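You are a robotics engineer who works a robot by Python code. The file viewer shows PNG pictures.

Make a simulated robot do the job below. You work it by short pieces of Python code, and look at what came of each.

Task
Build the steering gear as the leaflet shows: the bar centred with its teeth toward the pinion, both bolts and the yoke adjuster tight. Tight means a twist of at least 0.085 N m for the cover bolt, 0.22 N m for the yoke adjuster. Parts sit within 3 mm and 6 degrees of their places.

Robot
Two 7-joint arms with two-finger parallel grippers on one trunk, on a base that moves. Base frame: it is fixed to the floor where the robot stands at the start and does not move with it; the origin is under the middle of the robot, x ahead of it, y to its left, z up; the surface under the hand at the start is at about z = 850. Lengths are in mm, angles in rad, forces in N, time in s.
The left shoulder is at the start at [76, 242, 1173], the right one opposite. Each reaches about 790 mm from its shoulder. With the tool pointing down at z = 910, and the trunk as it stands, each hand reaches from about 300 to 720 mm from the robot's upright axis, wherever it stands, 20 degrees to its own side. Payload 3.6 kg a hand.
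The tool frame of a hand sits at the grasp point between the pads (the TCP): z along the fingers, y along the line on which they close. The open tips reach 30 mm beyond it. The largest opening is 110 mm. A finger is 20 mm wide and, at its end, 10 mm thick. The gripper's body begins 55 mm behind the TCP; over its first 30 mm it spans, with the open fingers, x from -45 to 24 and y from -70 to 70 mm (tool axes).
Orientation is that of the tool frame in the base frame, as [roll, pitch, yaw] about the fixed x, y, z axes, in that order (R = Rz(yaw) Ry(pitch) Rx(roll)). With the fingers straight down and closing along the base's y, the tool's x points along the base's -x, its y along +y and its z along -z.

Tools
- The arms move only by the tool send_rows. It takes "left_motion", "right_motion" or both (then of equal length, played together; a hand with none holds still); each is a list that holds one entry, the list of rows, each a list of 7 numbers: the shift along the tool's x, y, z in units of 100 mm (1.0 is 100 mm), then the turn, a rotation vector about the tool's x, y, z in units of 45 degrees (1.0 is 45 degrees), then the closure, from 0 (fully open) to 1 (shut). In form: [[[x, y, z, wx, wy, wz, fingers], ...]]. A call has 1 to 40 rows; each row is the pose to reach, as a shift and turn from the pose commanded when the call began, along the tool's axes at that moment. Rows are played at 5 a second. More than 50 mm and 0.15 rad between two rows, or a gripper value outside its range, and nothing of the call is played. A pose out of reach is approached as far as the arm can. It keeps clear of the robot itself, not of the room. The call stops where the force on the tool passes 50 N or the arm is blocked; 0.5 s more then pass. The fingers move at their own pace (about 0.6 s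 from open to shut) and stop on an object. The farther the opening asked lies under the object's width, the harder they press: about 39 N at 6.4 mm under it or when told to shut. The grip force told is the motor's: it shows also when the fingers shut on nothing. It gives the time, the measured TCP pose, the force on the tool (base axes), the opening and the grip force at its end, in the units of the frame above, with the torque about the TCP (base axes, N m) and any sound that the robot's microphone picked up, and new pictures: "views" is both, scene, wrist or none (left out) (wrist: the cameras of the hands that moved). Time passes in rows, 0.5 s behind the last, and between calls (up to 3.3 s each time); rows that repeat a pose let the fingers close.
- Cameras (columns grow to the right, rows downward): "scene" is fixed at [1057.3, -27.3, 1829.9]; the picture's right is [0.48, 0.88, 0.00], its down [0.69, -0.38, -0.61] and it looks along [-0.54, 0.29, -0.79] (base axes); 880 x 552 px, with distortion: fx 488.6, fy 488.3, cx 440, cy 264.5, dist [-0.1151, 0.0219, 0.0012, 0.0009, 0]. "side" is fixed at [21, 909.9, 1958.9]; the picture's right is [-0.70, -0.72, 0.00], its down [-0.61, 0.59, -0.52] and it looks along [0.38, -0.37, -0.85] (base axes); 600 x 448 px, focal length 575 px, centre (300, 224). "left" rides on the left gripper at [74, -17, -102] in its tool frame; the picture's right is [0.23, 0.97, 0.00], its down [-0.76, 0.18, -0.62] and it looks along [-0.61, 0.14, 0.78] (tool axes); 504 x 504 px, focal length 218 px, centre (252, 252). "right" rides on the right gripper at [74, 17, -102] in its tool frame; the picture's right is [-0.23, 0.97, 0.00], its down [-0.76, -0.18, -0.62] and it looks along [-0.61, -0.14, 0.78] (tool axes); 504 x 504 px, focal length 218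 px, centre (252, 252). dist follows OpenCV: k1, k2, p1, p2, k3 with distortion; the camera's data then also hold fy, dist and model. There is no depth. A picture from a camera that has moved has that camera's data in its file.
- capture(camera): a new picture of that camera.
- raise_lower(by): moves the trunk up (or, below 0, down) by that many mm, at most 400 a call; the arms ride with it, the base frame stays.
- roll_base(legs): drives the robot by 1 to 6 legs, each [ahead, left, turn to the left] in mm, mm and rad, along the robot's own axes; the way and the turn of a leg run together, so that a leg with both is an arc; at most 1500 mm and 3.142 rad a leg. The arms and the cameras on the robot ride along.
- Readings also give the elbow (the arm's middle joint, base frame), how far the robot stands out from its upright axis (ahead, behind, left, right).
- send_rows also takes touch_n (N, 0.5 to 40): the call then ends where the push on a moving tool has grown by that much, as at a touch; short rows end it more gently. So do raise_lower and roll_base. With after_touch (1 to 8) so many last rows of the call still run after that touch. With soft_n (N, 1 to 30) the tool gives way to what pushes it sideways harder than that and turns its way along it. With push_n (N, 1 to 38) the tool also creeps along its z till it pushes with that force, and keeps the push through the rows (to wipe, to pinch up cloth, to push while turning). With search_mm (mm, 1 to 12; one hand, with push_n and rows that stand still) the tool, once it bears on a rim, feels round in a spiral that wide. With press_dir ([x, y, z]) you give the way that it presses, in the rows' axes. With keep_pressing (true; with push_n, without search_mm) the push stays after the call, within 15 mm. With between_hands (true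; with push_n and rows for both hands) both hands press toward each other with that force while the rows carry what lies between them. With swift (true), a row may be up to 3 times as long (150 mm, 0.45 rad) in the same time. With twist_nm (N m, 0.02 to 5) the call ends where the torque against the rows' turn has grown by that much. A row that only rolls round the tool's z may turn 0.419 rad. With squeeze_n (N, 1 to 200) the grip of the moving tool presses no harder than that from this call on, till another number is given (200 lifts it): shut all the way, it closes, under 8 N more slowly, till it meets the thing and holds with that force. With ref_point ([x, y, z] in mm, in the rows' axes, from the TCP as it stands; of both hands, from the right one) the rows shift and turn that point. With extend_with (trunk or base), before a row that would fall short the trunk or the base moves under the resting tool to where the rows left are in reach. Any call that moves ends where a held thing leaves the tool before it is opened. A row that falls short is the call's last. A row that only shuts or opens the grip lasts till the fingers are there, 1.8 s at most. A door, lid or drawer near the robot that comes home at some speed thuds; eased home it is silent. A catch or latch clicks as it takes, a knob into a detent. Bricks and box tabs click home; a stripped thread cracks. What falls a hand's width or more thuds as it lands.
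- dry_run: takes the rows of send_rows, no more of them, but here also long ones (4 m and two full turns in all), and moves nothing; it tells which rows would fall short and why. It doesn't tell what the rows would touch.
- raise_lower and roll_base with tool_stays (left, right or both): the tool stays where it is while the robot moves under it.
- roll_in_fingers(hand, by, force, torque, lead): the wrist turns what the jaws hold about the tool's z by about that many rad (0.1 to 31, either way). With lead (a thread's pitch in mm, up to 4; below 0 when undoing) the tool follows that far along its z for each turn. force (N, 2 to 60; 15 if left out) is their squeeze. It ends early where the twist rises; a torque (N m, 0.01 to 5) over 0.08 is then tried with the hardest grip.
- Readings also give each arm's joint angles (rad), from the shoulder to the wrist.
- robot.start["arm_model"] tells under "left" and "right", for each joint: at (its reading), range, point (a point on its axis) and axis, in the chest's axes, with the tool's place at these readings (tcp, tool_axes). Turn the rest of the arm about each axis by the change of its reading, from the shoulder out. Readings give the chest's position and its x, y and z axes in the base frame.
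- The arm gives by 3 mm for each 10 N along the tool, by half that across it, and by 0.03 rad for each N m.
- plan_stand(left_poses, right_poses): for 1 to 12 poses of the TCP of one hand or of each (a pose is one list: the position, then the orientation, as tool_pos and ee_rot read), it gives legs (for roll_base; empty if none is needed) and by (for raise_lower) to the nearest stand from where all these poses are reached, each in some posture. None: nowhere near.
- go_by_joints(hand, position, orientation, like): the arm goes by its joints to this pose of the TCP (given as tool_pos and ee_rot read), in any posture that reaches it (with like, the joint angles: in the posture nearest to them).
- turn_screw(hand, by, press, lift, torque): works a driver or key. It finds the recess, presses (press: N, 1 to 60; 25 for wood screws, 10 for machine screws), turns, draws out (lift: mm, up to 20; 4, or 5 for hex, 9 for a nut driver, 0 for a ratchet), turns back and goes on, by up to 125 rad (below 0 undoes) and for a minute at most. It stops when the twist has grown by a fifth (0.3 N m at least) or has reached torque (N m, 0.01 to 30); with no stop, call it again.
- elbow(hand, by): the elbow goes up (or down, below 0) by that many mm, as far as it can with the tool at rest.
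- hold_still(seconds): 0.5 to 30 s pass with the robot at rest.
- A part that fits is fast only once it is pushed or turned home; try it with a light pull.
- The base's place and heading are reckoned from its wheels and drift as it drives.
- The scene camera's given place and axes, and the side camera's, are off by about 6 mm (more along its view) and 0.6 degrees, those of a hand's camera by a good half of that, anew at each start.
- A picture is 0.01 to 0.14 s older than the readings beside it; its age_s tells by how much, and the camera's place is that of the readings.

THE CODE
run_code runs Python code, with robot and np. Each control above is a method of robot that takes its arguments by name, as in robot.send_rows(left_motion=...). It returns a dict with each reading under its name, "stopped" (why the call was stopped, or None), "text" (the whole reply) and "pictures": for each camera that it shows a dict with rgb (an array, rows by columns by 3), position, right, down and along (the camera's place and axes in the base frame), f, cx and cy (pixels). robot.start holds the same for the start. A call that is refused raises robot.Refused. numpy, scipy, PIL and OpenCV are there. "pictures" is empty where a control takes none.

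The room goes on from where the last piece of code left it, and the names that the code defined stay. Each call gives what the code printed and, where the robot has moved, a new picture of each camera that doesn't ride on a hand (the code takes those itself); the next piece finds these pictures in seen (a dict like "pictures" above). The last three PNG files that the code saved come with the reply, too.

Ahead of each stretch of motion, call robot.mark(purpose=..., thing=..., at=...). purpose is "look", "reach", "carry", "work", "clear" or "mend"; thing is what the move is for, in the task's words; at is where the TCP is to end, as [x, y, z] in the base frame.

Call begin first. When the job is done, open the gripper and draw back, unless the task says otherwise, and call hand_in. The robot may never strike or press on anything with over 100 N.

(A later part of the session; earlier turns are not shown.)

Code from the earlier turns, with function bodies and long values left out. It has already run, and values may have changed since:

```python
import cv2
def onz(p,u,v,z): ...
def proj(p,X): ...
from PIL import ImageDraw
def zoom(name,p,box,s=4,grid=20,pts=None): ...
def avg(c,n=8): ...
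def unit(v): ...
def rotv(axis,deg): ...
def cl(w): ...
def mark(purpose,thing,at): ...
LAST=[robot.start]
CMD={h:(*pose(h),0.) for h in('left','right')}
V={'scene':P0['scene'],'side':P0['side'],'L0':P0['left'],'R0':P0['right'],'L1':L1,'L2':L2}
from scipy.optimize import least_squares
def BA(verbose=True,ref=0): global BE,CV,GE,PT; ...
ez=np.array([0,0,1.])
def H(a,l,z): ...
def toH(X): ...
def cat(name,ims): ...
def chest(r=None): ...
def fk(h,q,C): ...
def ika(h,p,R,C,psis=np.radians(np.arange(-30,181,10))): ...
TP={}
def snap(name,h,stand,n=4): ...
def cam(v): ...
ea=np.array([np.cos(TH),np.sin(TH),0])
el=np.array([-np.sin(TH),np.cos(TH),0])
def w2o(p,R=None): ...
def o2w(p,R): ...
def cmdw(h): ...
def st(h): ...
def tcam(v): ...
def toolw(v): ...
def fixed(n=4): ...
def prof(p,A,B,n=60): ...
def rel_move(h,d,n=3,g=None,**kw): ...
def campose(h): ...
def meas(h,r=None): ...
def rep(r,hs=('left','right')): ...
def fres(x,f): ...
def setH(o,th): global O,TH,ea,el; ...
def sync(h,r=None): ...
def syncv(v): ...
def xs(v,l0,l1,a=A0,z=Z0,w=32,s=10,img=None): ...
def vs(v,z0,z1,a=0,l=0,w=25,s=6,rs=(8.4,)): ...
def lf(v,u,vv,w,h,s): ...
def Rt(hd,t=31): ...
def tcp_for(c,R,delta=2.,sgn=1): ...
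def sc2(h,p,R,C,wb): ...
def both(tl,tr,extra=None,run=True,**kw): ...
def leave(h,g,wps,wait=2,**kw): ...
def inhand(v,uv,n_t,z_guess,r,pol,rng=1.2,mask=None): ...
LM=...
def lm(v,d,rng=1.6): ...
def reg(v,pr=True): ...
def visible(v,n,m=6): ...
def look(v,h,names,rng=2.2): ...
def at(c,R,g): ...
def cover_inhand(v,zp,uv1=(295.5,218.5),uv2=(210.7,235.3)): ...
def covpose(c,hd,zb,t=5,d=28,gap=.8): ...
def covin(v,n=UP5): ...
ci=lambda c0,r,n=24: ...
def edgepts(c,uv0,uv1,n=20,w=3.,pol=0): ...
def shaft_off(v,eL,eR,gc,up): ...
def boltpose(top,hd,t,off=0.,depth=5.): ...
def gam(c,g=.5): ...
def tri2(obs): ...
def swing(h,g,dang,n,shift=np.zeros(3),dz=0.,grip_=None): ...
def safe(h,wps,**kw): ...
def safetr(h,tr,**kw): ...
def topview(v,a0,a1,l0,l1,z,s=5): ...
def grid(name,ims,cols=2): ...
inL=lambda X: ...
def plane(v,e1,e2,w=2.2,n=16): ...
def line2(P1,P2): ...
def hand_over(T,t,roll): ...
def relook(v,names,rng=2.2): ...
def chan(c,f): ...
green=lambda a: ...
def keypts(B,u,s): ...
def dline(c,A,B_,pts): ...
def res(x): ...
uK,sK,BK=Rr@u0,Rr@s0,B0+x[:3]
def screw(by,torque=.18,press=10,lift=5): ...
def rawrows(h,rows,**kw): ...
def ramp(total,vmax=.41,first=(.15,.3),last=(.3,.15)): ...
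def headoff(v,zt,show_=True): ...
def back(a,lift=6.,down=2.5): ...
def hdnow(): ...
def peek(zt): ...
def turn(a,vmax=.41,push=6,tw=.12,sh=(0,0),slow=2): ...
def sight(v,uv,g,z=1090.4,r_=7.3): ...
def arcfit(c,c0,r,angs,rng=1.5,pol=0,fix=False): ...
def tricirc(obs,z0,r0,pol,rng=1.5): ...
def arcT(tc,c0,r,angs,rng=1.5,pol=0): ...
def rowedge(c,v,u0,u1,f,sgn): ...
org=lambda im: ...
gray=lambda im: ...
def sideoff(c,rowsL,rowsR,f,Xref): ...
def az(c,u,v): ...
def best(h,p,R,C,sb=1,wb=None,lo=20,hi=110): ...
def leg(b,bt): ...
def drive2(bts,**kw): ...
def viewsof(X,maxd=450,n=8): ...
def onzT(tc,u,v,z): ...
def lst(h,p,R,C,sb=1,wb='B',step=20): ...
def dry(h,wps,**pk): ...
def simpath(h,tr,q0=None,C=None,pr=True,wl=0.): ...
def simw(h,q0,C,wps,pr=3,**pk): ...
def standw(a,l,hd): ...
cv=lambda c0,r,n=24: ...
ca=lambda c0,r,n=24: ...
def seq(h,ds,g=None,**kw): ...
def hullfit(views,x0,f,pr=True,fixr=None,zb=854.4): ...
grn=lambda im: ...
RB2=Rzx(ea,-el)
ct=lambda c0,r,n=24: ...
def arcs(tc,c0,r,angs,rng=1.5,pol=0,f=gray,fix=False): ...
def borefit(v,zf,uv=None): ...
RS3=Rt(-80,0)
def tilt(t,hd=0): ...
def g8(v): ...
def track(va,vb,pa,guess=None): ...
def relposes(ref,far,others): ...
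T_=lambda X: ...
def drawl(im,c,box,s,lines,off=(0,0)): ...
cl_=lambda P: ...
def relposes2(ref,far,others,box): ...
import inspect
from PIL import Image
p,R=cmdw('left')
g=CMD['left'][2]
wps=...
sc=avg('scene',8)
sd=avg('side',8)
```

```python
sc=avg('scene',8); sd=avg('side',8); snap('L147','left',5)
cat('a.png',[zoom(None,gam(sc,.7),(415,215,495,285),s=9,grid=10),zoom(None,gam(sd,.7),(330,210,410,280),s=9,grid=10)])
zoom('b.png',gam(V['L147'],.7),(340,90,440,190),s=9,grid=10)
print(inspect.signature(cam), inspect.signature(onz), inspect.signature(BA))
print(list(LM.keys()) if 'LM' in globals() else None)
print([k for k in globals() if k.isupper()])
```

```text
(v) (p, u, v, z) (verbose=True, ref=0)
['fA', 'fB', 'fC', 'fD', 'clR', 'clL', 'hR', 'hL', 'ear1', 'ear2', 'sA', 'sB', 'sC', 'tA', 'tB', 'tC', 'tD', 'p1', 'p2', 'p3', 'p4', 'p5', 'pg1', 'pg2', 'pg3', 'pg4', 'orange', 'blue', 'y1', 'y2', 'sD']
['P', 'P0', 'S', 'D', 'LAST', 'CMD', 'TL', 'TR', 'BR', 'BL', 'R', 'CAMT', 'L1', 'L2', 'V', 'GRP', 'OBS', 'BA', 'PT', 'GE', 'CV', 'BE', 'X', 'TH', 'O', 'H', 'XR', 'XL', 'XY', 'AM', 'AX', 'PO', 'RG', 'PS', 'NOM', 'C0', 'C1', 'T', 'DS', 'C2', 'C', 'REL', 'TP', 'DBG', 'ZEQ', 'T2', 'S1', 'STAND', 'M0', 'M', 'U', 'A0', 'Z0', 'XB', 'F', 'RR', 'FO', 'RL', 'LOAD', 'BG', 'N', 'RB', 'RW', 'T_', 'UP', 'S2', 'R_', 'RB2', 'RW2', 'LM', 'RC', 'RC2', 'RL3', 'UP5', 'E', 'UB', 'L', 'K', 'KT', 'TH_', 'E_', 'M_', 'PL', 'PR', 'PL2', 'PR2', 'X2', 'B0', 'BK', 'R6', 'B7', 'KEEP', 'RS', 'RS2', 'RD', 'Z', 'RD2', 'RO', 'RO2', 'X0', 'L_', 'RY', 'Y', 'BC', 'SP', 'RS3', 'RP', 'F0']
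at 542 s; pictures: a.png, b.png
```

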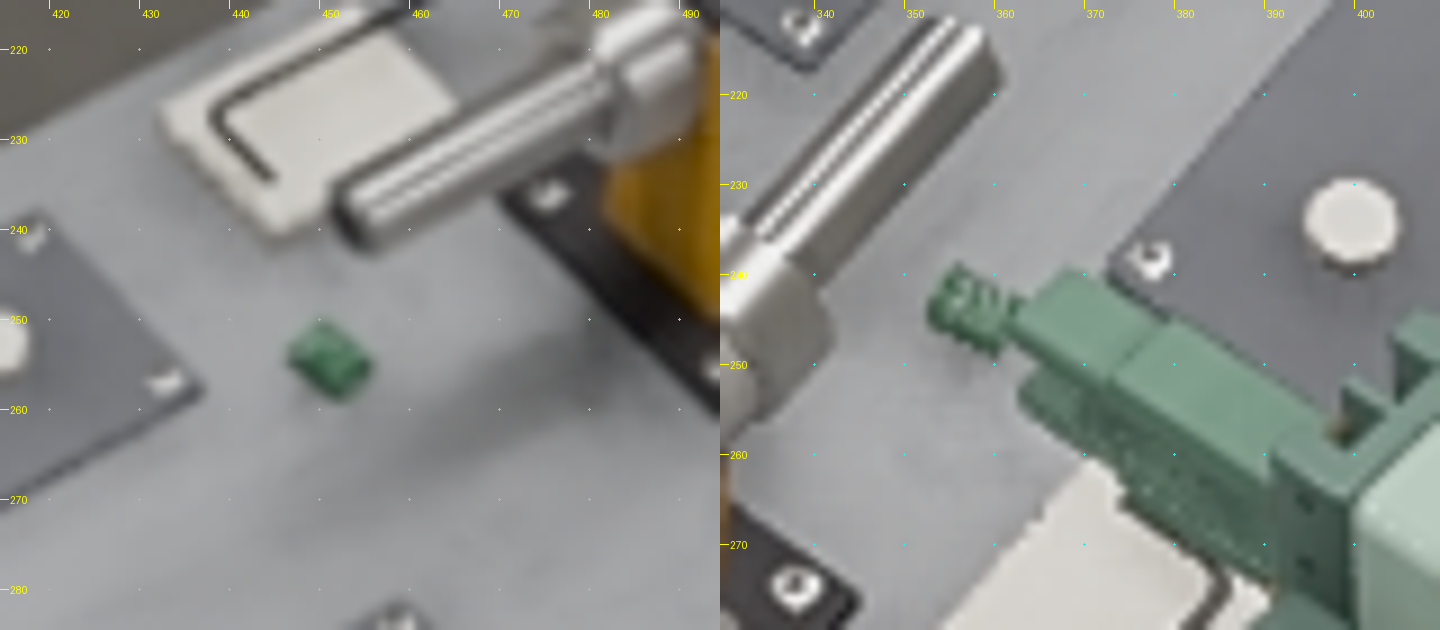

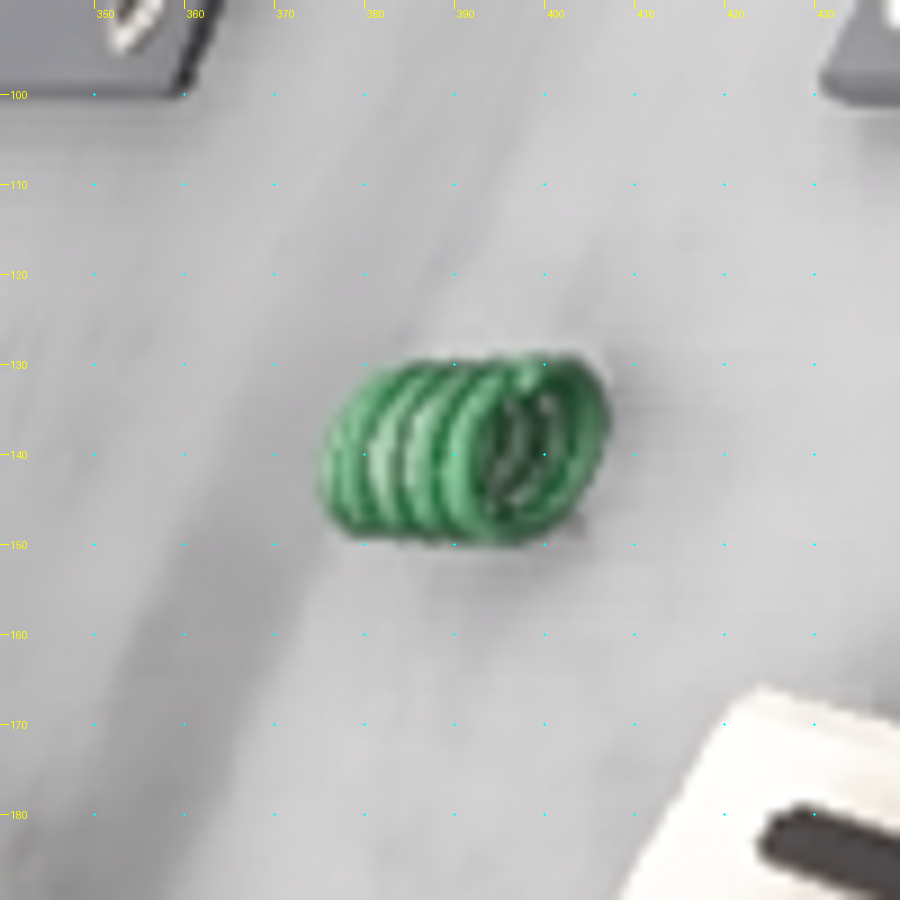

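```python
def lab(im,t):
    d=ImageDraw.Draw(im); d.text((10,im.height-20),t,fill=(255,255,0)); return im
def sheet(name,ims,nc=4):
    w,h=ims[0].size; nr=(len(ims)+nc-1)//nc; o=Image.new('RGB',(w*nc,h*nr))
    for i,m in enumerate(ims): o.paste(m,((i%nc)*w,(i//nc)*h))
    o.save(name)
ks=['L%d'%i for i in range(108,144) if 'L%d'%i in V]
for v in ks:
    p_,R_=o2w(*TP[v]); print(v,toH(p_).round(1),'z',(R_[:,2]@np.c_[ea,el,ez]).round(2),'x',(R_[:,0]@np.c_[ea,el,ez]).round(2))
sheet('a.png',[lab(zoom(None,gam(V[v],.7),(215,170,295,250),s=5,grid=0),v) for v in ks[-13:-1]])
sheet('b.png',[lab(zoom(None,gam(V[v],.7),(215,170,295,250),s=5,grid=0),v) for v in ks[-25:-13]])
sheet('c.png',[lab(zoom(None,gam(V[v],.7),(215,170,295,250),s=5,grid=0),v) for v in ks[:-25]])
```

```text
L108 [-100.5   -0.9  943.2] z [ 1. -0.  0.] x [-0.    0.01  1.  ]
L109 [-115.3   -1.6  946. ] z [ 1.   -0.   -0.01] x [0.01 0.   1.  ]
L110 [-90.4  -0.2 946.2] z [ 1.  0. -0.] x [0. 0. 1.]
L111 [  69.1 -601.3  945.2] z [ 0. -0. -1.] x [ 0.25 -0.97  0.  ]
L112 [  73.5 -615.9  909.9] z [-0. -0. -1.] x [ 0.25 -0.97  0.  ]
L113 [  72.9 -615.7  905.1] z [-0. -0. -1.] x [ 0.25 -0.97  0.  ]
L114 [  73.7 -616.5  905.5] z [-0. -0. -1.] x [ 0.25 -0.97  0.  ]
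L115 [  73.8 -616.1  903.4] z [-0. -0. -1.] x [ 0.26 -0.97 -0.  ]
L116 [  75.5 -615.6  915. ] z [-0. -0. -1.] x [ 0.26 -0.97 -0.  ]
L117 [-140.1    2.4  947.9] z [1. 0. 0.] x [ 0. -1. -0.]
L118 [-119.4   -1.9  945.3] z [1. 0. 0.] x [ 0. -1. -0.]
L119 [-99.3  -0.8 944. ] z [1. 0. 0.] x [ 0. -1. -0.]
L120 [-100.2    0.2  946. ] z [ 1.  0. -0.] x [ 0. -1. -0.]
L121 [-100.2    0.2  946. ] z [ 1.  0. -0.] x [ 0. -1. -0.]
L122 [-104.7   -1.5  946.2] z [ 1. -0. -0.] x [-0. -1. -0.]
L123 [-104.3   -1.5  944.3] z [ 1.  0. -0.] x [ 0. -1. -0.]
L124 [  72.1 -334.7  926.7] z [ 0.  0. -1.] x [ 0.17 -0.99 -0.  ]
L125 [  71.2 -336.1  903.4] z [ 0.  0. -1.] x [ 0.17 -0.99 -0.  ]
L126 [  69.7 -334.3  909.2] z [ 0.  0. -1.] x [ 0.18 -0.98 -0.  ]
L127 [  71.8 -335.1  905.5] z [ 0.  0. -1.] x [ 0.18 -0.98 -0.  ]
L128 [  70.4 -335.5  904.4] z [ 0.  0. -1.] x [ 0.18 -0.98 -0.  ]
L129 [  70.2 -335.2  904.9] z [-0.  0. -1.] x [ 0.18 -0.98 -0.  ]
L130 [  70.3 -335.5  916.7] z [-0.  0. -1.] x [ 0.18 -0.98 -0.  ]
L131 [-127.4   -3.1  944.7] z [ 1. -0. -0.] x [-0. -1.  0.]
L132 [-114.5   -1.1  943.9] z [ 1. -0. -0.] x [-0. -1. -0.]
L133 [-100.3    0.5  945.4] z [ 1. -0. -0.] x [-0. -1.  0.]
L134 [-99.8  -1.1 944.2] z [ 1. -0. -0.] x [-0. -1.  0.]
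L135 [-99.8  -0.4 942.9] z [ 1. -0. -0.] x [-0. -1.  0.]
L136 [-101.5   -1.4  939.1] z [ 1. -0. -0.] x [-0. -1.  0.]
L137 [-100.8   -0.9  943.5] z [ 1. -0. -0.] x [-0. -1.  0.]
L138 [-102.2   -5.1  944.1] z [ 1.  0. -0.] x [ 0. -1.  0.]
L139 [-101.2   -6.2  946.6] z [ 1. -0. -0.] x [-0. -1. -0.]
L140 [-116.5   -2.   946.5] z [ 1. -0. -0.] x [-0. -1. -0.]
L141 [  68.8 -335.6  908. ] z [-0.  0. -1.] x [ 0.17 -0.99 -0.  ]
L142 [  69.7 -335.4  901.2] z [-0.  0. -1.] x [ 0.17 -0.99 -0.  ]
L143 [  68.9 -335.3  900. ] z [-0.  0. -1.] x [ 0.17 -0.99 -0.  ]
at 542 s; pictures: a.png, b.png, c.png
```

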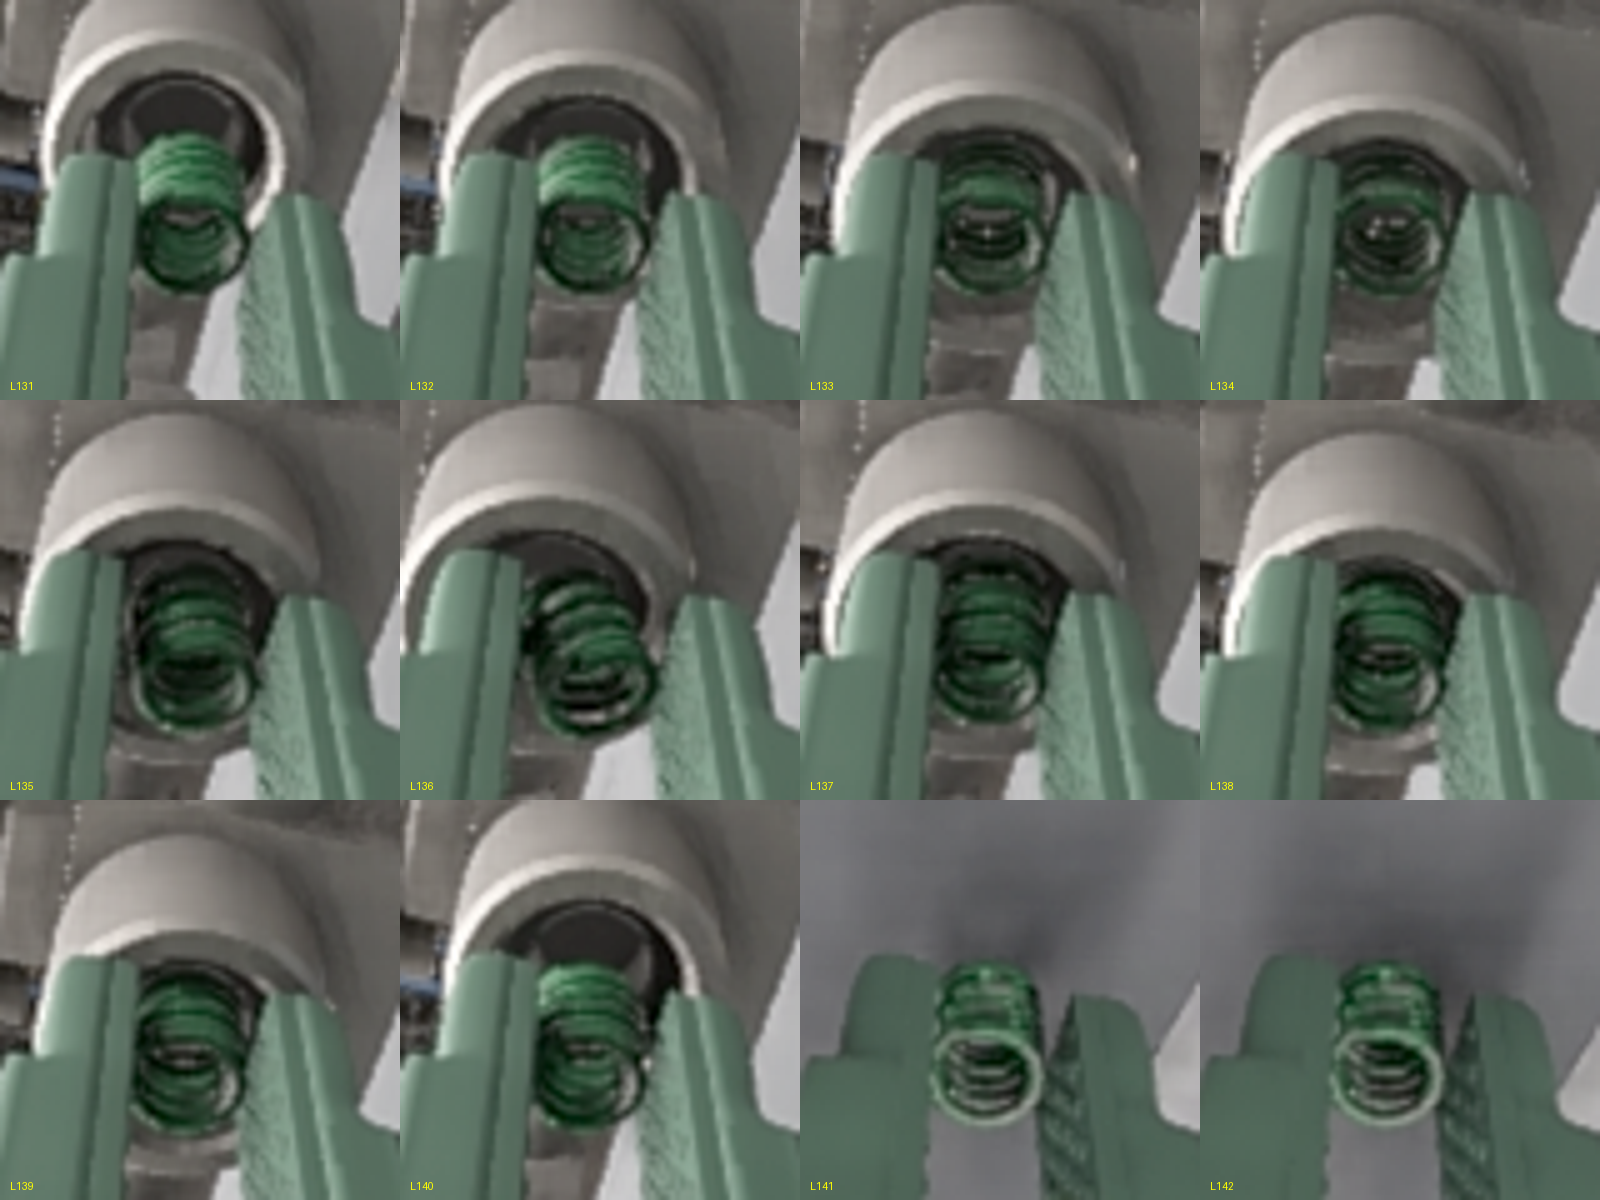

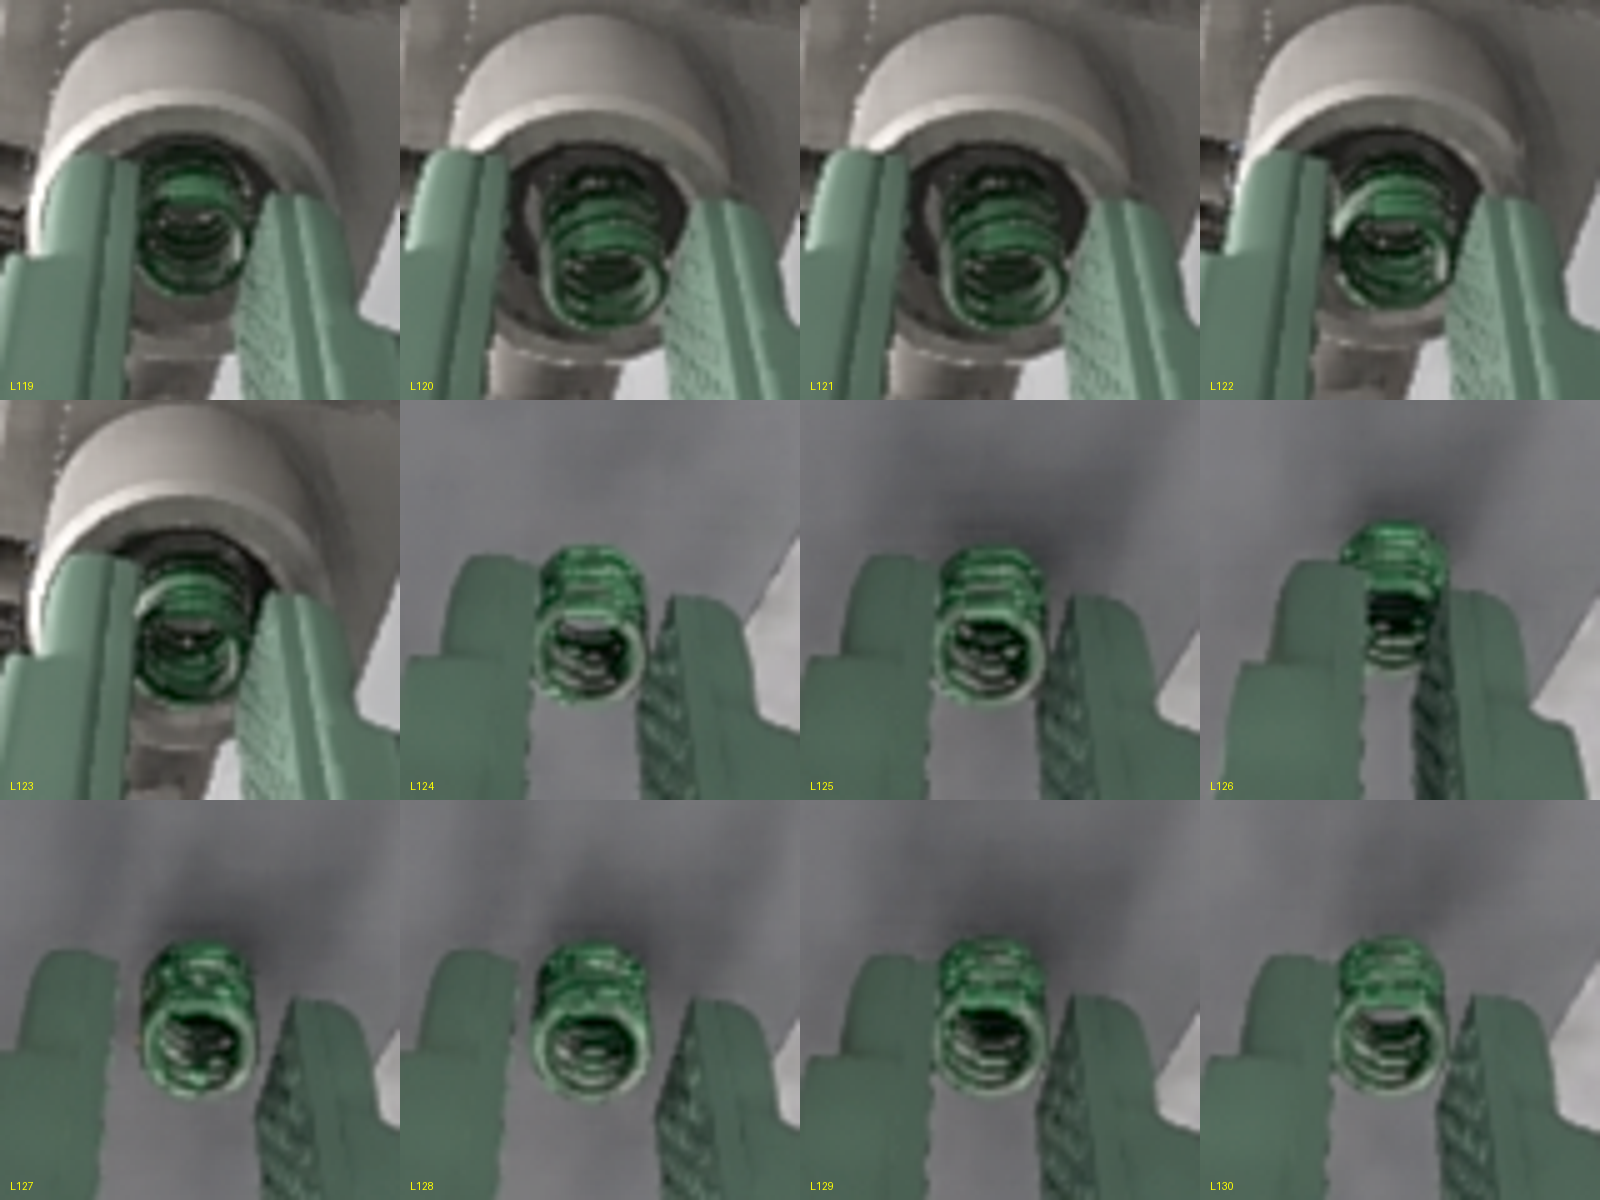

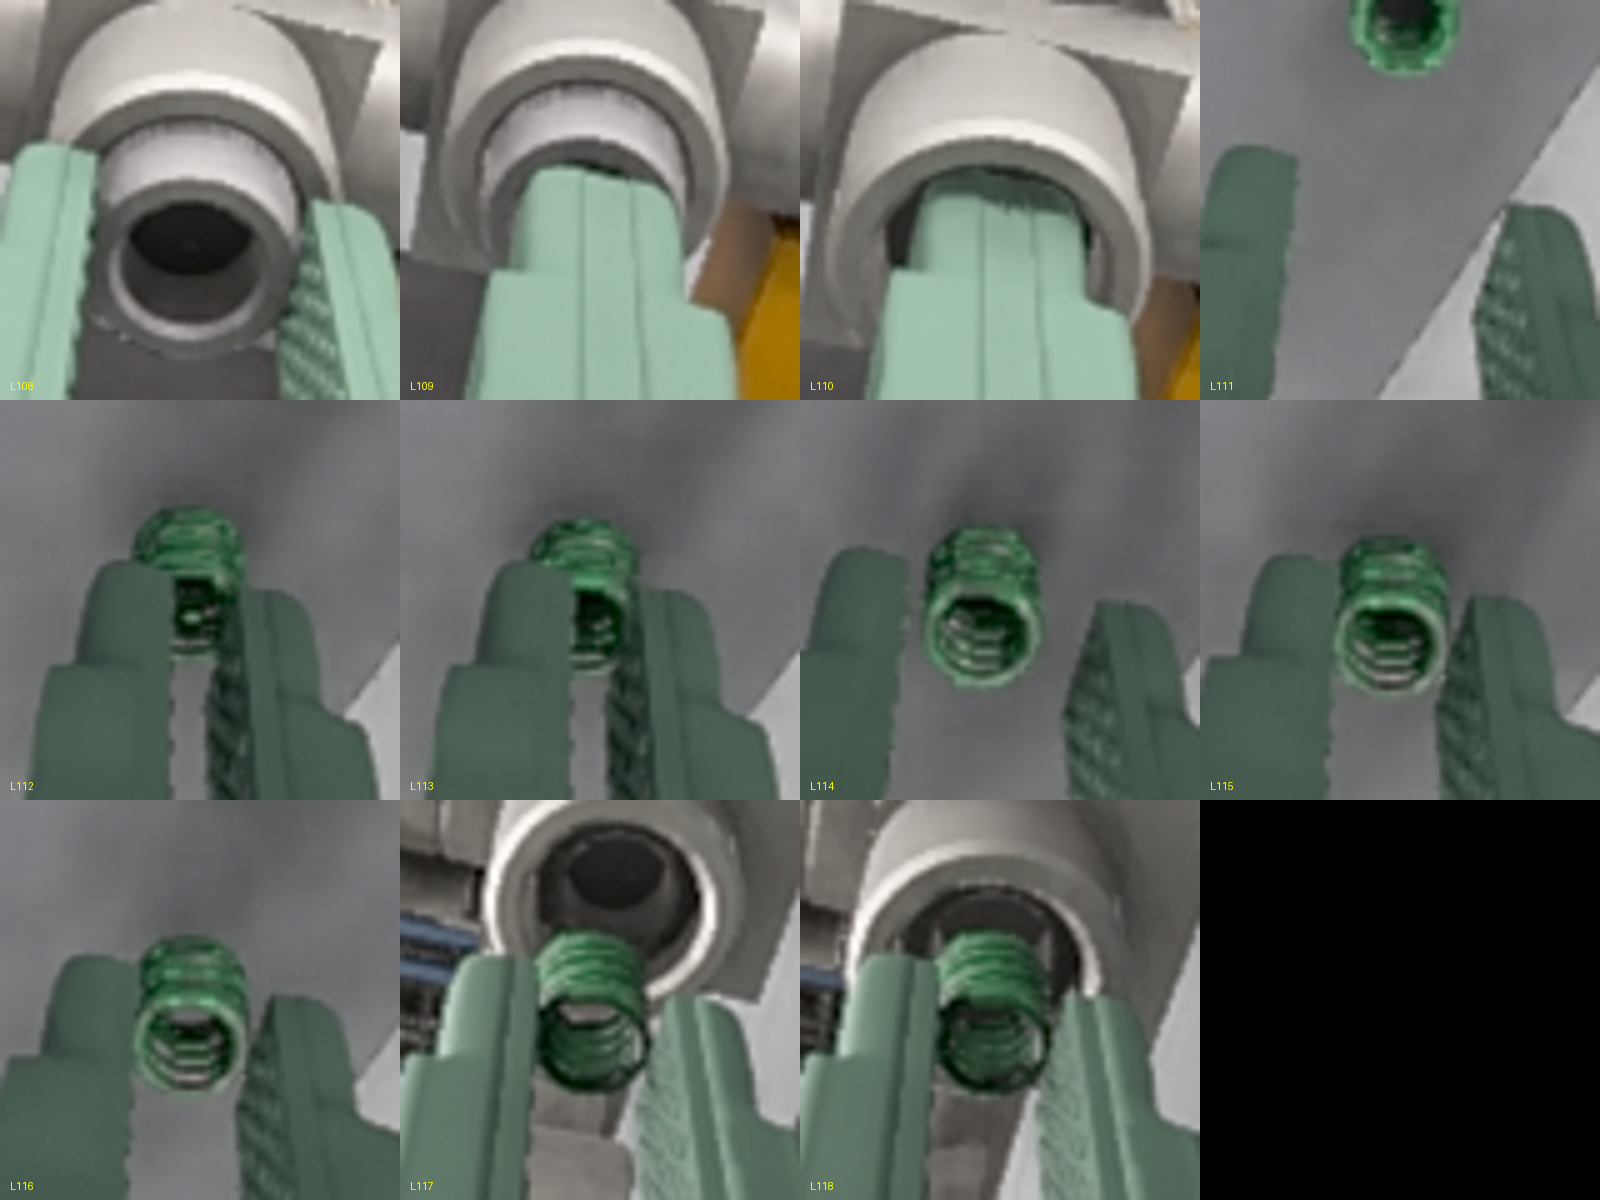

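```python
for k in LM: 
    try: print(k,toH(PT[k]).round(1),end=' | ')
    except Exception as e: pass
print()
names=[n for n in LM if n in PT and n not in('orange','hR','hL','ear1','ear2') and visible('L147',n)]; print(names)
c=relook('L147',[n for n in names if n not in ('y1','y2','blue','clR','clL')])
print('tool',toH(toolw('L147')[0]),toH(o2w(*TP['L147'])[0]))
for uv in [(399.5,139.5),(383.5,139.5)]: print(toH(onz(c,*uv,851+8.5)))
zoom('a.png',gam(c,.7),(250,0,504,330),s=3,grid=0,pts=[proj(c,PT[n]) for n in names])
```

```text
fA [-50.7 -74.6 860.8] | fB [ 29.3 154.9 861.1] | fC [-50.5 154.1 860.8] | fD [ 28.6 -74.6 860.7] | clR [  7.9 -54.6 975.2] | clL [  8.1 175.  975. ] | hR [ -0.2 -29.7 992. ] | hL [ -0.4  30.5 992.1] | ear1 [-60.7  75.3 959.9] | ear2 [-60.2 238.2 959.5] | sA [  44.2 -203.4  856.8] | sB [ 241.2 -203.6  856.8] | sC [  42.9 -735.2  856.8] | tA [ -63.3 -203.3  857. ] | tB [-130.  -203.4  856.9] | tC [ -64.6 -734.6  856.8] | tD [-131.6 -734.7  856.8] | p1 [ -97.2 -239.   865.1] | p2 [ -97.  -314.2  861.1] | p3 [ -97.6 -449.   860.3] | p4 [ -97.9 -514.1  868. ] | p5 [ -97.9 -579.   868. ] | pg1 [ 164.9 -489.1  864.4] | pg2 [ 164.9 -424.3  864.5] | pg3 [ 174.6 -564.1  864.7] | pg4 [ 174.5 -638.8  864.3] | orange [  93.3 -301.1  884.6] | blue [ 108.8 -247.   873.9] | y1 [ 211.1 -326.1  868.3] | y2 [ 189.3 -406.7  868.3] | sD [ 240.7 -735.6  856.5] | 
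['fA', 'fD', 'clR', 'sA', 'sB', 'tA', 'blue']
L147 reg [ 0.29 -0.24 -0.77 -0.02  0.02  0.1 ] {'fA': 0.3, 'fD': 0.3, 'sA': 0.5, 'sB': 0.5, 'tA': 0.1} tool [-119.4   -93.78 1002.44]
tool [-119.4   -93.78 1002.44] [-118.34  -94.35 1003.1 ]
[ -49.43 -164.07  859.5 ]
[ -31.66 -161.74  859.5 ]
at 542 s; pictures: a.png
```

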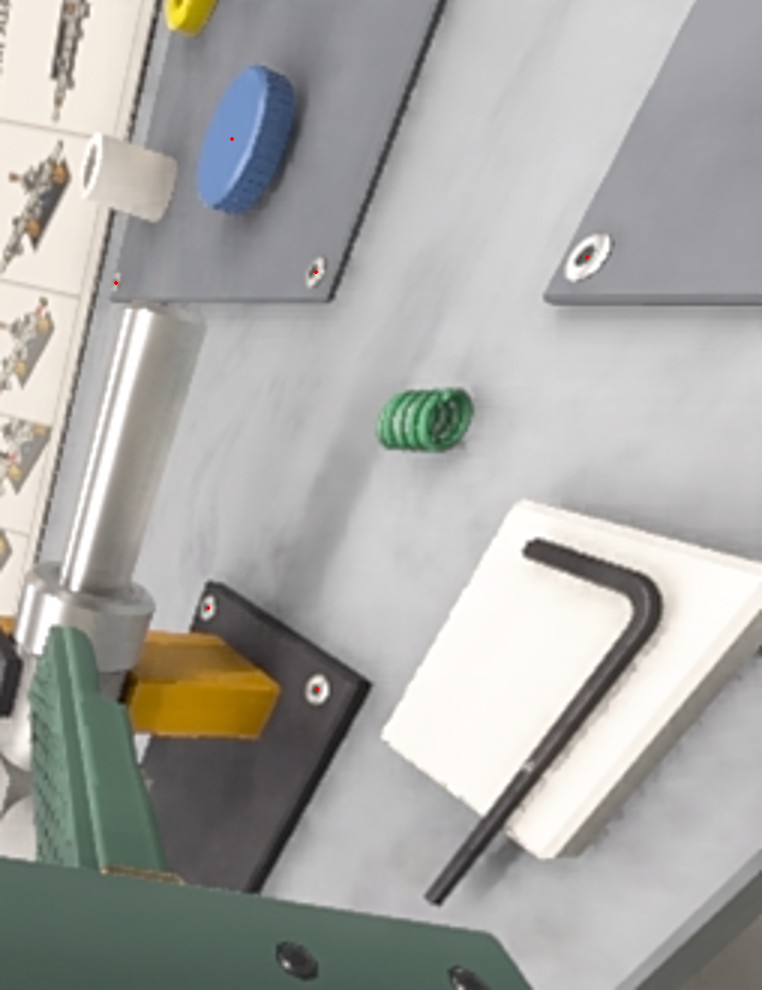

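```python
def cyl(c0,u,r,L,n=40):
    e1=unit(np.cross(u,[.3,.5,.8])); e2=np.cross(u,e1); t=np.linspace(0,2*np.pi,n,endpoint=False)[:,None]
    ring=r*(np.cos(t)*e1+np.sin(t)*e2); return np.vstack([c0-u*L/2+ring,c0+u*L/2+ring])
def greenpts(c,ctr,rmax=30,th=None):
    im=c['rgb'].astype(float); g=im[...,1]-(im[...,0]+im[...,2])/2
    x0,y0=int(ctr[0])-rmax,int(ctr[1])-rmax; sub=cv2.resize(g[y0:y0+2*rmax,x0:x0+2*rmax],None,fx=8,fy=8,interpolation=cv2.INTER_CUBIC)
    th=th or .45*np.percentile(sub[sub>12],60); ys,xs=np.where(sub>th)
    h=cv2.convexHull(np.c_[xs,ys].astype(np.float32))[:,0]; h=(h+.5)/8-.5+[x0,y0]
    out=[]
    for a,b in zip(h,np.roll(h,-1,0)):
        n=max(1,int(np.linalg.norm(b-a)/1.5)); out+=[a+(b-a)*i/n for i in range(n)]
    return np.array(out)
def lyfit(cs,x0,zc=859.5,r=8.3,L=21.5):
    Pp=[(c,greenpts(c,proj(c,H(x0[0],x0[1],zc)),rm)) for c,rm in cs]
    def res(x):
        out=[]
        for c,pts in Pp:
            hull=cv2.convexHull(proj(c,cyl(H(x[0],x[1],zc),rotv(ez,x[2])@ea,r,L)).astype(np.float32))[:,0]
            out+=[cv2.pointPolygonTest(hull,tuple(map(float,p_)),True) for p_ in pts]
        return np.array(out)
    s=least_squares(res,x0,loss='soft_l1',f_scale=.4,jac=lambda x:np.array([(res(x+.05*e)-res(x-.05*e))/.1 for e in np.eye(3)]).T)
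    print(s.x.round(2),np.std(s.fun).round(2),np.mean(s.fun).round(2)); return s.x
x=lyfit([(c,28)],np.array([-40.,-163,7.]))
zoom('a.png',gam(c,.7),(360,110,420,170),s=12,grid=0,pts=proj(c,cyl(H(x[0],x[1],859.5),rotv(ez,x[2])@ea,8.3,21.5)))
for uv in [(425,166.7),(378,245),(431,286)]:
    print([toH(onz(c,*uv,z)).round(1) for z in (860,865,870,875)])
print(toH(BK) if np.shape(BK)==(3,) else BK)
```

```text
[ -39.89 -162.69    6.4 ] 0.65 0.56
[array([ -85.7, -149.1,  860. ]), array([ -89.4, -149.3,  865. ]), array([ -93.2, -149.5,  870. ]), array([ -97. , -149.7,  875. ])]
[array([-84.6, -75.3, 860. ]), array([-88.4, -77.5, 865. ]), array([-92.2, -79.7, 870. ]), array([-96. , -81.9, 875. ])]
[array([-142.2,  -74.1,  860. ]), array([-144.4,  -76.4,  865. ]), array([-146.6,  -78.6,  870. ]), array([-148.9,  -80.8,  875. ])]
[-114.5   -82.1  1098.48]
at 542 s; pictures: a.png
```

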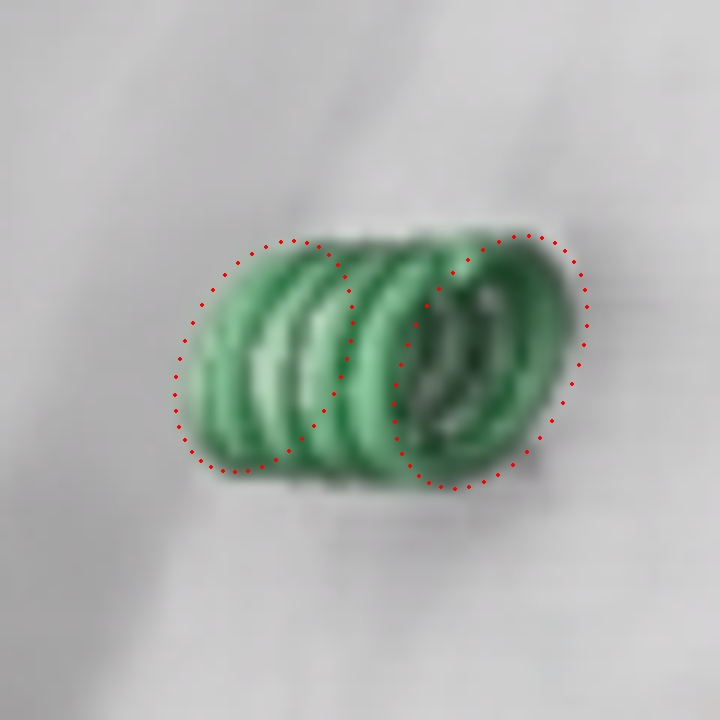

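```python
u=rotv(ez,6.4)@ea; RK=Rt(6.4,45); tip=H(-39.9,-162.7,860.8)-1.5*u; pk_=tip-30*RK[:,2]
pre=pk_-35*RK[:,2]
p,R=cmdw('left')
print(toH(p),toH(pk_),toH(pre))
wps=[(pre-25*RK[:,2]+10*ez,RK,cl(34)),(pre,RK,cl(34))]
print(dry('left',wps,v=30,w=.13,blend=20))
q0=np.array(LAST[0]['left_joint angles']); print(q0); print(np.array(robot.start['arm_model']['left']['range']).T)
RU=Rt(-80,-45); tip2=H(0,-290,851+12.5); pu=tip2-30*RU[:,2]
w2=wps+[(pk_,RK,1),(pk_+50*ez-10*el,Rt(0,35),1),(pu+45*ez,Rt(-65,-35),1),(pu,RU,1),(H(0,-290,900),RS3,1)]
print(dry('left',w2,v=30,w=.13,blend=10))
simw('left',q0,chest(),w2,v=30,blend=10)
```

```text
[-118.93  -93.81 1002.69] [ -62.47 -165.23  882.01] [ -87.07 -167.99  906.76]
(17, 'left hand would fall short: row 7, 8, 9, 10, 11, 12, 13, 14, 15, 16, 17 (row 7: joint 3, 5 at its end (1 is at the shoulder); short by 6.0 mm and 0.07 rad; another postur')
[ 2.01  1.96 -2.28  2.12 -2.43 -0.09 -1.01]
[[-1.15 -0.4  -2.57  0.03 -2.86 -2.86 -3.  ]
 [ 2.97  2.57  2.57  2.51  2.86  2.86  3.  ]]
(41, 'left hand would fall short: row 4, 5, 6, 7, 8, 9, 10 (row 4: joint 3, 5 at its end (1 is at the shoulder); short by 7.0 mm and 0.105 rad; another posture of the arm reach')
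41 margins [-1.72 -0.26 -2.39  0.15 -0.18  0.25  1.54] end [ 4.31  2.44 -4.24  1.64 -2.68  2.08 -1.46] elb [-245. -137. 1067.]
at 542 s; pictures: scene, side
```

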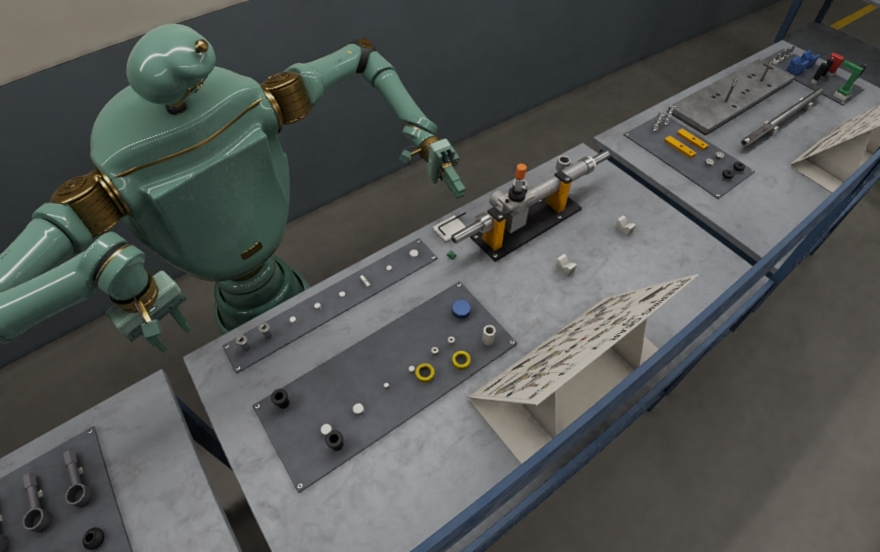

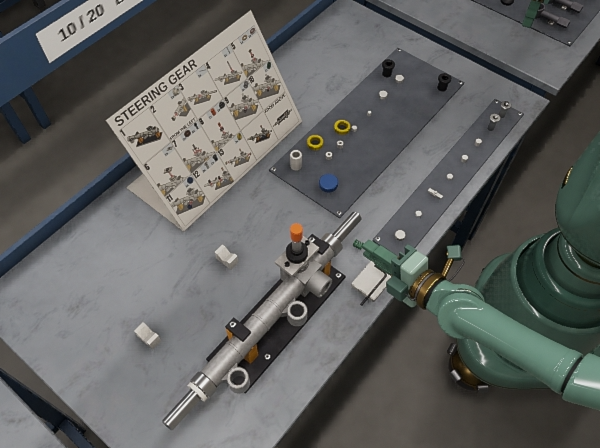

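```python
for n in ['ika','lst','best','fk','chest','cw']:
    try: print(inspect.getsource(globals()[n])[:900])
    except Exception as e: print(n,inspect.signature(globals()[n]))
C=chest()
def sols(p,R,h='left',psis=range(-90,91,15),C=None):
    C=C or chest(); po,Ro=w2o(p,R)
    for x in ika(h,po,Ro,C,np.radians(list(psis))):
        q=x[3]; rg=np.array(robot.start['arm_model'][h]['range']); m=np.minimum(q-rg[:,0],rg[:,1]-q).min()
        if m>0: print('  psi %4.0f'%np.degrees(x[0]),x[1],x[2],q.round(2),'m %.2f'%m,'elb',toH(o2w(fk(h,q,C)[2][3],np.eye(3))[0]).round())
print('pick'); sols(pk_,RK)
print('down'); sols(pu,RU)
print('now'); sols(*cmdw('left'))
```

```text
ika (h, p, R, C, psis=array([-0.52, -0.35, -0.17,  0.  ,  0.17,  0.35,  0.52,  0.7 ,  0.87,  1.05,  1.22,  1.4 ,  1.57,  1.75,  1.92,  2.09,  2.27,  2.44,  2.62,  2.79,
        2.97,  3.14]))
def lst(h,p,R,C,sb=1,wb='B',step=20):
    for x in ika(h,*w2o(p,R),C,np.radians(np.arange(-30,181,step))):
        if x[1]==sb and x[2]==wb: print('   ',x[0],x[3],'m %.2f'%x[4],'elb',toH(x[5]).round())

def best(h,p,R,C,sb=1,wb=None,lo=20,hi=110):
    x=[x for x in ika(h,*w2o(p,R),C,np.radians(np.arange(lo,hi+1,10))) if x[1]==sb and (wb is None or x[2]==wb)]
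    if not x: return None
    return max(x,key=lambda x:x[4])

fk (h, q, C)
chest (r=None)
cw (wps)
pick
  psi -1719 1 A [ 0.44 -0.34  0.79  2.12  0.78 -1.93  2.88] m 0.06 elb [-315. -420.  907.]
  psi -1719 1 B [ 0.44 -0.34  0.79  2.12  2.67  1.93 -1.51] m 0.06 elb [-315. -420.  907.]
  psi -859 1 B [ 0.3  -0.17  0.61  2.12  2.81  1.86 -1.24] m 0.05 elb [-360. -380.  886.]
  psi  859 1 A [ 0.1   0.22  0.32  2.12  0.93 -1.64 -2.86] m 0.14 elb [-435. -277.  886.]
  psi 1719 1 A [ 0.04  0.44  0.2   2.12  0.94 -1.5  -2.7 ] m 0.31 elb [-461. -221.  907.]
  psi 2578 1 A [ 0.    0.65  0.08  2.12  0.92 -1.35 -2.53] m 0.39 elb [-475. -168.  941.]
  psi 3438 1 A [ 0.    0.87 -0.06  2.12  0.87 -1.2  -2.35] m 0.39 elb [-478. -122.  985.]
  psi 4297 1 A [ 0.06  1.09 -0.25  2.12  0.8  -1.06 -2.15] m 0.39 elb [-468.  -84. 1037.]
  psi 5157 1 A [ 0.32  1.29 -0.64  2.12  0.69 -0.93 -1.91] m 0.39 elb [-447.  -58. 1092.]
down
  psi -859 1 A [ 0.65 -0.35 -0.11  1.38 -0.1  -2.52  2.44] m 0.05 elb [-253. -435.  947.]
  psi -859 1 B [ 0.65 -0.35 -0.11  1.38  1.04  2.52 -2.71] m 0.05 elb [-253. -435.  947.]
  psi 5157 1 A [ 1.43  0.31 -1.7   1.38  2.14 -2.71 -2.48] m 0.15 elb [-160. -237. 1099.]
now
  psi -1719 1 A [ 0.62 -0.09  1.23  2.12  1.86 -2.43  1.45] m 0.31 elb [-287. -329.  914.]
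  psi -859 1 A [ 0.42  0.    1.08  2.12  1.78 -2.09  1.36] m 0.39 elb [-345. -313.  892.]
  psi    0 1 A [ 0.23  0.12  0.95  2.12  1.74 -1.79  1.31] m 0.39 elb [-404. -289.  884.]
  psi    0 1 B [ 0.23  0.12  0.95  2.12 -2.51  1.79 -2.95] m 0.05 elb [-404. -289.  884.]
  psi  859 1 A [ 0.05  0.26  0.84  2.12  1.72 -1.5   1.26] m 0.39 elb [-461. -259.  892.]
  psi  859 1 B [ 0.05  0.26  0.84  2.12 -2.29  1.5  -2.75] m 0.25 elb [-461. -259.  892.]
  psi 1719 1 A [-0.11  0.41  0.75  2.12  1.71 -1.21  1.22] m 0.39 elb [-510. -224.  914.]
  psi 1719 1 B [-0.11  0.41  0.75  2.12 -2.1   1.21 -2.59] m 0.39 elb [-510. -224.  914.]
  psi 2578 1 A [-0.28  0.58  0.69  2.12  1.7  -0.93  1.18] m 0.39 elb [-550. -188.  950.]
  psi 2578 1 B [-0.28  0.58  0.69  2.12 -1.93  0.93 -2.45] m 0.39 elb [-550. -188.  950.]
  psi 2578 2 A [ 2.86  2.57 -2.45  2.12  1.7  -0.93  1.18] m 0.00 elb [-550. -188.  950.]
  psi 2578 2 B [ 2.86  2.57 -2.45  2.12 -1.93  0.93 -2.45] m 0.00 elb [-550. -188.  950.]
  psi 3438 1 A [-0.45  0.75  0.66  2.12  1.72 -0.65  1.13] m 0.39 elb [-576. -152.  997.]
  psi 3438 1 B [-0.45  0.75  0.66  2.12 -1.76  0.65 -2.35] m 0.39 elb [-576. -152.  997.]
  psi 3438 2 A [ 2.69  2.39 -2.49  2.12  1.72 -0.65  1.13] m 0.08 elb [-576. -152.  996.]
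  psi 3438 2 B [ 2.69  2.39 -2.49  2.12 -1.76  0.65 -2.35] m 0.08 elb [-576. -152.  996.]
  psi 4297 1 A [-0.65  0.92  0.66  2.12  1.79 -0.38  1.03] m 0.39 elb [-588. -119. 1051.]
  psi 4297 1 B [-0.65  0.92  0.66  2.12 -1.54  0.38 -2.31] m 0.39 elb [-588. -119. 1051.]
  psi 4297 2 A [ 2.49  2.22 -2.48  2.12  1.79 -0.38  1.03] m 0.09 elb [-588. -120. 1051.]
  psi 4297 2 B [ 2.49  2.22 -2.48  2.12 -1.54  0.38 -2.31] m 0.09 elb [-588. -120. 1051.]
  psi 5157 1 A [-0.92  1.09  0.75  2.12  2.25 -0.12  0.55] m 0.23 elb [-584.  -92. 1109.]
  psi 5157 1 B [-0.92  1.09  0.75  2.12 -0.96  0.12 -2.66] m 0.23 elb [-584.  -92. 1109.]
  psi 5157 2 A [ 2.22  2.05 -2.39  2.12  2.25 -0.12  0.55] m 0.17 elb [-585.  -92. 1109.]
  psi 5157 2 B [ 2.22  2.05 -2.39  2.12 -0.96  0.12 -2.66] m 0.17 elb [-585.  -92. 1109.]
at 542 s; pictures: none, as the robot has not moved
```

```python
def sols(p,R,h='left',psis=range(60,181,15),C=None):
    C=C or chest(); po,Ro=w2o(p,R)
    for x in ika(h,po,Ro,C,np.radians(list(psis))):
        if x[4]>-.15: print('  psi',x[0],x[1],x[2],x[3].round(2),'m %.2f'%x[4],'elb',toH(x[5]).round())
print('pick'); sols(pk_,RK)
print('down'); sols(pu,RU)
print('now'); sols(*cmdw('left'),psis=range(80,131,10))
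print(toH(o2w(np.array(LAST[0]['left_elbow']),np.eye(3))[0]))
print(robot.start['arm_model']['left']['axis'])
```

```text
pick
  psi 60 1 A [ 0.    0.87 -0.06  2.12  0.87 -1.2  -2.35] m 0.39 elb [-476. -114.  985.]
  psi 60 1 B [ 0.    0.87 -0.06  2.12 -2.93  1.2   0.13] m -0.07 elb [-476. -114.  985.]
  psi 75 1 A [ 0.06  1.09 -0.25  2.12  0.8  -1.06 -2.15] m 0.39 elb [-466.  -77. 1037.]
  psi 75 1 B [ 0.06  1.09 -0.25  2.12 -2.91  1.06  0.42] m -0.05 elb [-466.  -77. 1037.]
  psi 90 1 A [ 0.32  1.29 -0.64  2.12  0.69 -0.93 -1.91] m 0.39 elb [-445.  -52. 1092.]
  psi 90 1 B [ 0.32  1.29 -0.64  2.12 -2.95  0.93  0.74] m -0.08 elb [-445.  -52. 1092.]
  psi 105 1 A [ 1.24  1.39 -1.68  2.12  0.53 -0.82 -1.62] m 0.39 elb [-413.  -40. 1147.]
  psi 120 1 A [ 2.03  1.26 -2.59  2.12  0.34 -0.76 -1.27] m -0.03 elb [-375.  -44. 1199.]
  psi 120 2 A [-1.11  1.88  0.55  2.12  0.34 -0.76 -1.27] m 0.04 elb [-375.  -44. 1199.]
  psi 135 2 A [-0.9   2.08  0.22  2.12  0.14 -0.74 -0.88] m 0.25 elb [-331.  -61. 1243.]
  psi 135 2 B [-0.9   2.08  0.22  2.12  2.89  0.74  1.88] m -0.03 elb [-331.  -61. 1243.]
  psi 150 2 A [-0.86  2.3   0.04  2.12 -0.04 -0.79 -0.49] m 0.26 elb [-286.  -92. 1277.]
  psi 150 2 B [-0.86  2.3   0.04  2.12  2.69  0.79  2.25] m 0.17 elb [-286.  -92. 1277.]
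  psi 165 2 A [-0.87  2.52 -0.1   2.12 -0.16 -0.87 -0.12] m 0.04 elb [-242. -134. 1298.]
  psi 165 2 B [-0.87  2.52 -0.1   2.12  2.52  0.87  2.56] m 0.04 elb [-242. -134. 1298.]
down
  psi 90 1 A [ 1.43  0.31 -1.7   1.38  2.14 -2.71 -2.48] m 0.15 elb [-162. -238. 1099.]
  psi 90 1 B [ 1.43  0.31 -1.7   1.38  2.96  2.71 -1.66] m -0.10 elb [-162. -238. 1099.]
  psi 105 1 A [ 1.59  0.27 -1.95  1.38  2.1  -2.37 -2.66] m 0.34 elb [-149. -246. 1140.]
  psi 105 1 B [ 1.59  0.27 -1.95  1.38 -2.82  2.37 -1.31] m 0.04 elb [-149. -246. 1140.]
  psi 120 1 A [ 1.73  0.2  -2.19  1.38  2.13 -2.1  -2.79] m 0.21 elb [-139. -265. 1178.]
  psi 120 1 B [ 1.73  0.2  -2.19  1.38 -2.44  2.1  -1.08] m 0.37 elb [-139. -265. 1178.]
  psi 135 1 A [ 1.85  0.09 -2.42  1.38  2.2  -1.85 -2.92] m 0.09 elb [-133. -294. 1210.]
  psi 135 1 B [ 1.85  0.09 -2.42  1.38 -2.11  1.85 -0.94] m 0.15 elb [-133. -294. 1210.]
  psi 150 1 A [ 1.95 -0.04 -2.63  1.38  2.3  -1.62 -3.04] m -0.06 elb [-131. -330. 1236.]
  psi 150 1 B [ 1.95 -0.04 -2.63  1.38 -1.81  1.62 -0.87] m -0.06 elb [-131. -330. 1236.]
now
  psi 80 1 A [-0.73  0.98  0.68  2.12  1.85 -0.29  0.96] m 0.39 elb [-587. -100. 1070.]
  psi 80 1 B [-0.73  0.98  0.68  2.12 -1.44  0.29 -2.33] m 0.39 elb [-587. -100. 1070.]
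  psi 80 2 A [ 2.41  2.16 -2.46  2.12  1.85 -0.29  0.96] m 0.11 elb [-587. -100. 1070.]
  psi 80 2 B [ 2.41  2.16 -2.46  2.12 -1.44  0.29 -2.33] m 0.11 elb [-587. -100. 1070.]
  psi 90 1 A [-0.92  1.09  0.75  2.12  2.25 -0.12  0.55] m 0.23 elb [-582.  -82. 1109.]
  psi 90 1 B [-0.92  1.09  0.75  2.12 -0.96  0.12 -2.66] m 0.23 elb [-582.  -82. 1109.]
  psi 90 2 A [ 2.22  2.05 -2.39  2.12  2.25 -0.12  0.55] m 0.17 elb [-582.  -82. 1109.]
  psi 90 2 B [ 2.22  2.05 -2.39  2.12 -0.96  0.12 -2.66] m 0.17 elb [-582.  -82. 1109.]
  psi 100 1 A [-1.18  1.19  0.89  2.12 -2.22 -0.12 -1.2 ] m -0.03 elb [-571.  -68. 1148.]
  psi 100 1 B [-1.18  1.19  0.89  2.12  0.86  0.12  1.89] m -0.03 elb [-571.  -68. 1148.]
  psi 100 2 A [ 1.96  1.95 -2.25  2.12 -2.22 -0.12 -1.2 ] m 0.32 elb [-571.  -68. 1148.]
  psi 100 2 B [ 1.96  1.95 -2.25  2.12  0.86  0.12  1.89] m 0.32 elb [-571.  -68. 1148.]
  psi 110 2 A [ 1.58  1.87 -1.99  2.12 -1.71 -0.28 -1.55] m 0.39 elb [-554.  -58. 1186.]
  psi 110 2 B [ 1.58  1.87 -1.99  2.12  1.29  0.28  1.45] m 0.39 elb [-554.  -58. 1186.]
  psi 120 2 A [ 1.06  1.84 -1.58  2.12 -1.52 -0.46 -1.58] m 0.39 elb [-530.  -51. 1221.]
  psi 120 2 B [ 1.06  1.84 -1.58  2.12  1.38  0.46  1.33] m 0.39 elb [-530.  -51. 1221.]
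  psi 130 2 A [ 0.54  1.87 -1.17  2.12 -1.39 -0.65 -1.54] m 0.39 elb [-502.  -49. 1253.]
  psi 130 2 B [ 0.54  1.87 -1.17  2.12  1.42  0.65  1.27] m 0.39 elb [-502.  -49. 1253.]
[-575.75  -78.27 1142.3 ]
[[0.0, -1.0, -0.0002], [0.9187, -0.0001, 0.3949], [0.2594, -0.7539, -0.6036], [0.2686, 0.6567, -0.7047], [-0.9346, 0.3548, -0.0255], [-0.7498, -0.5376, 0.3856], [-0.1592, -0.0002, 0.9872]]
at 542 s; pictures: none, as the robot has not moved
```

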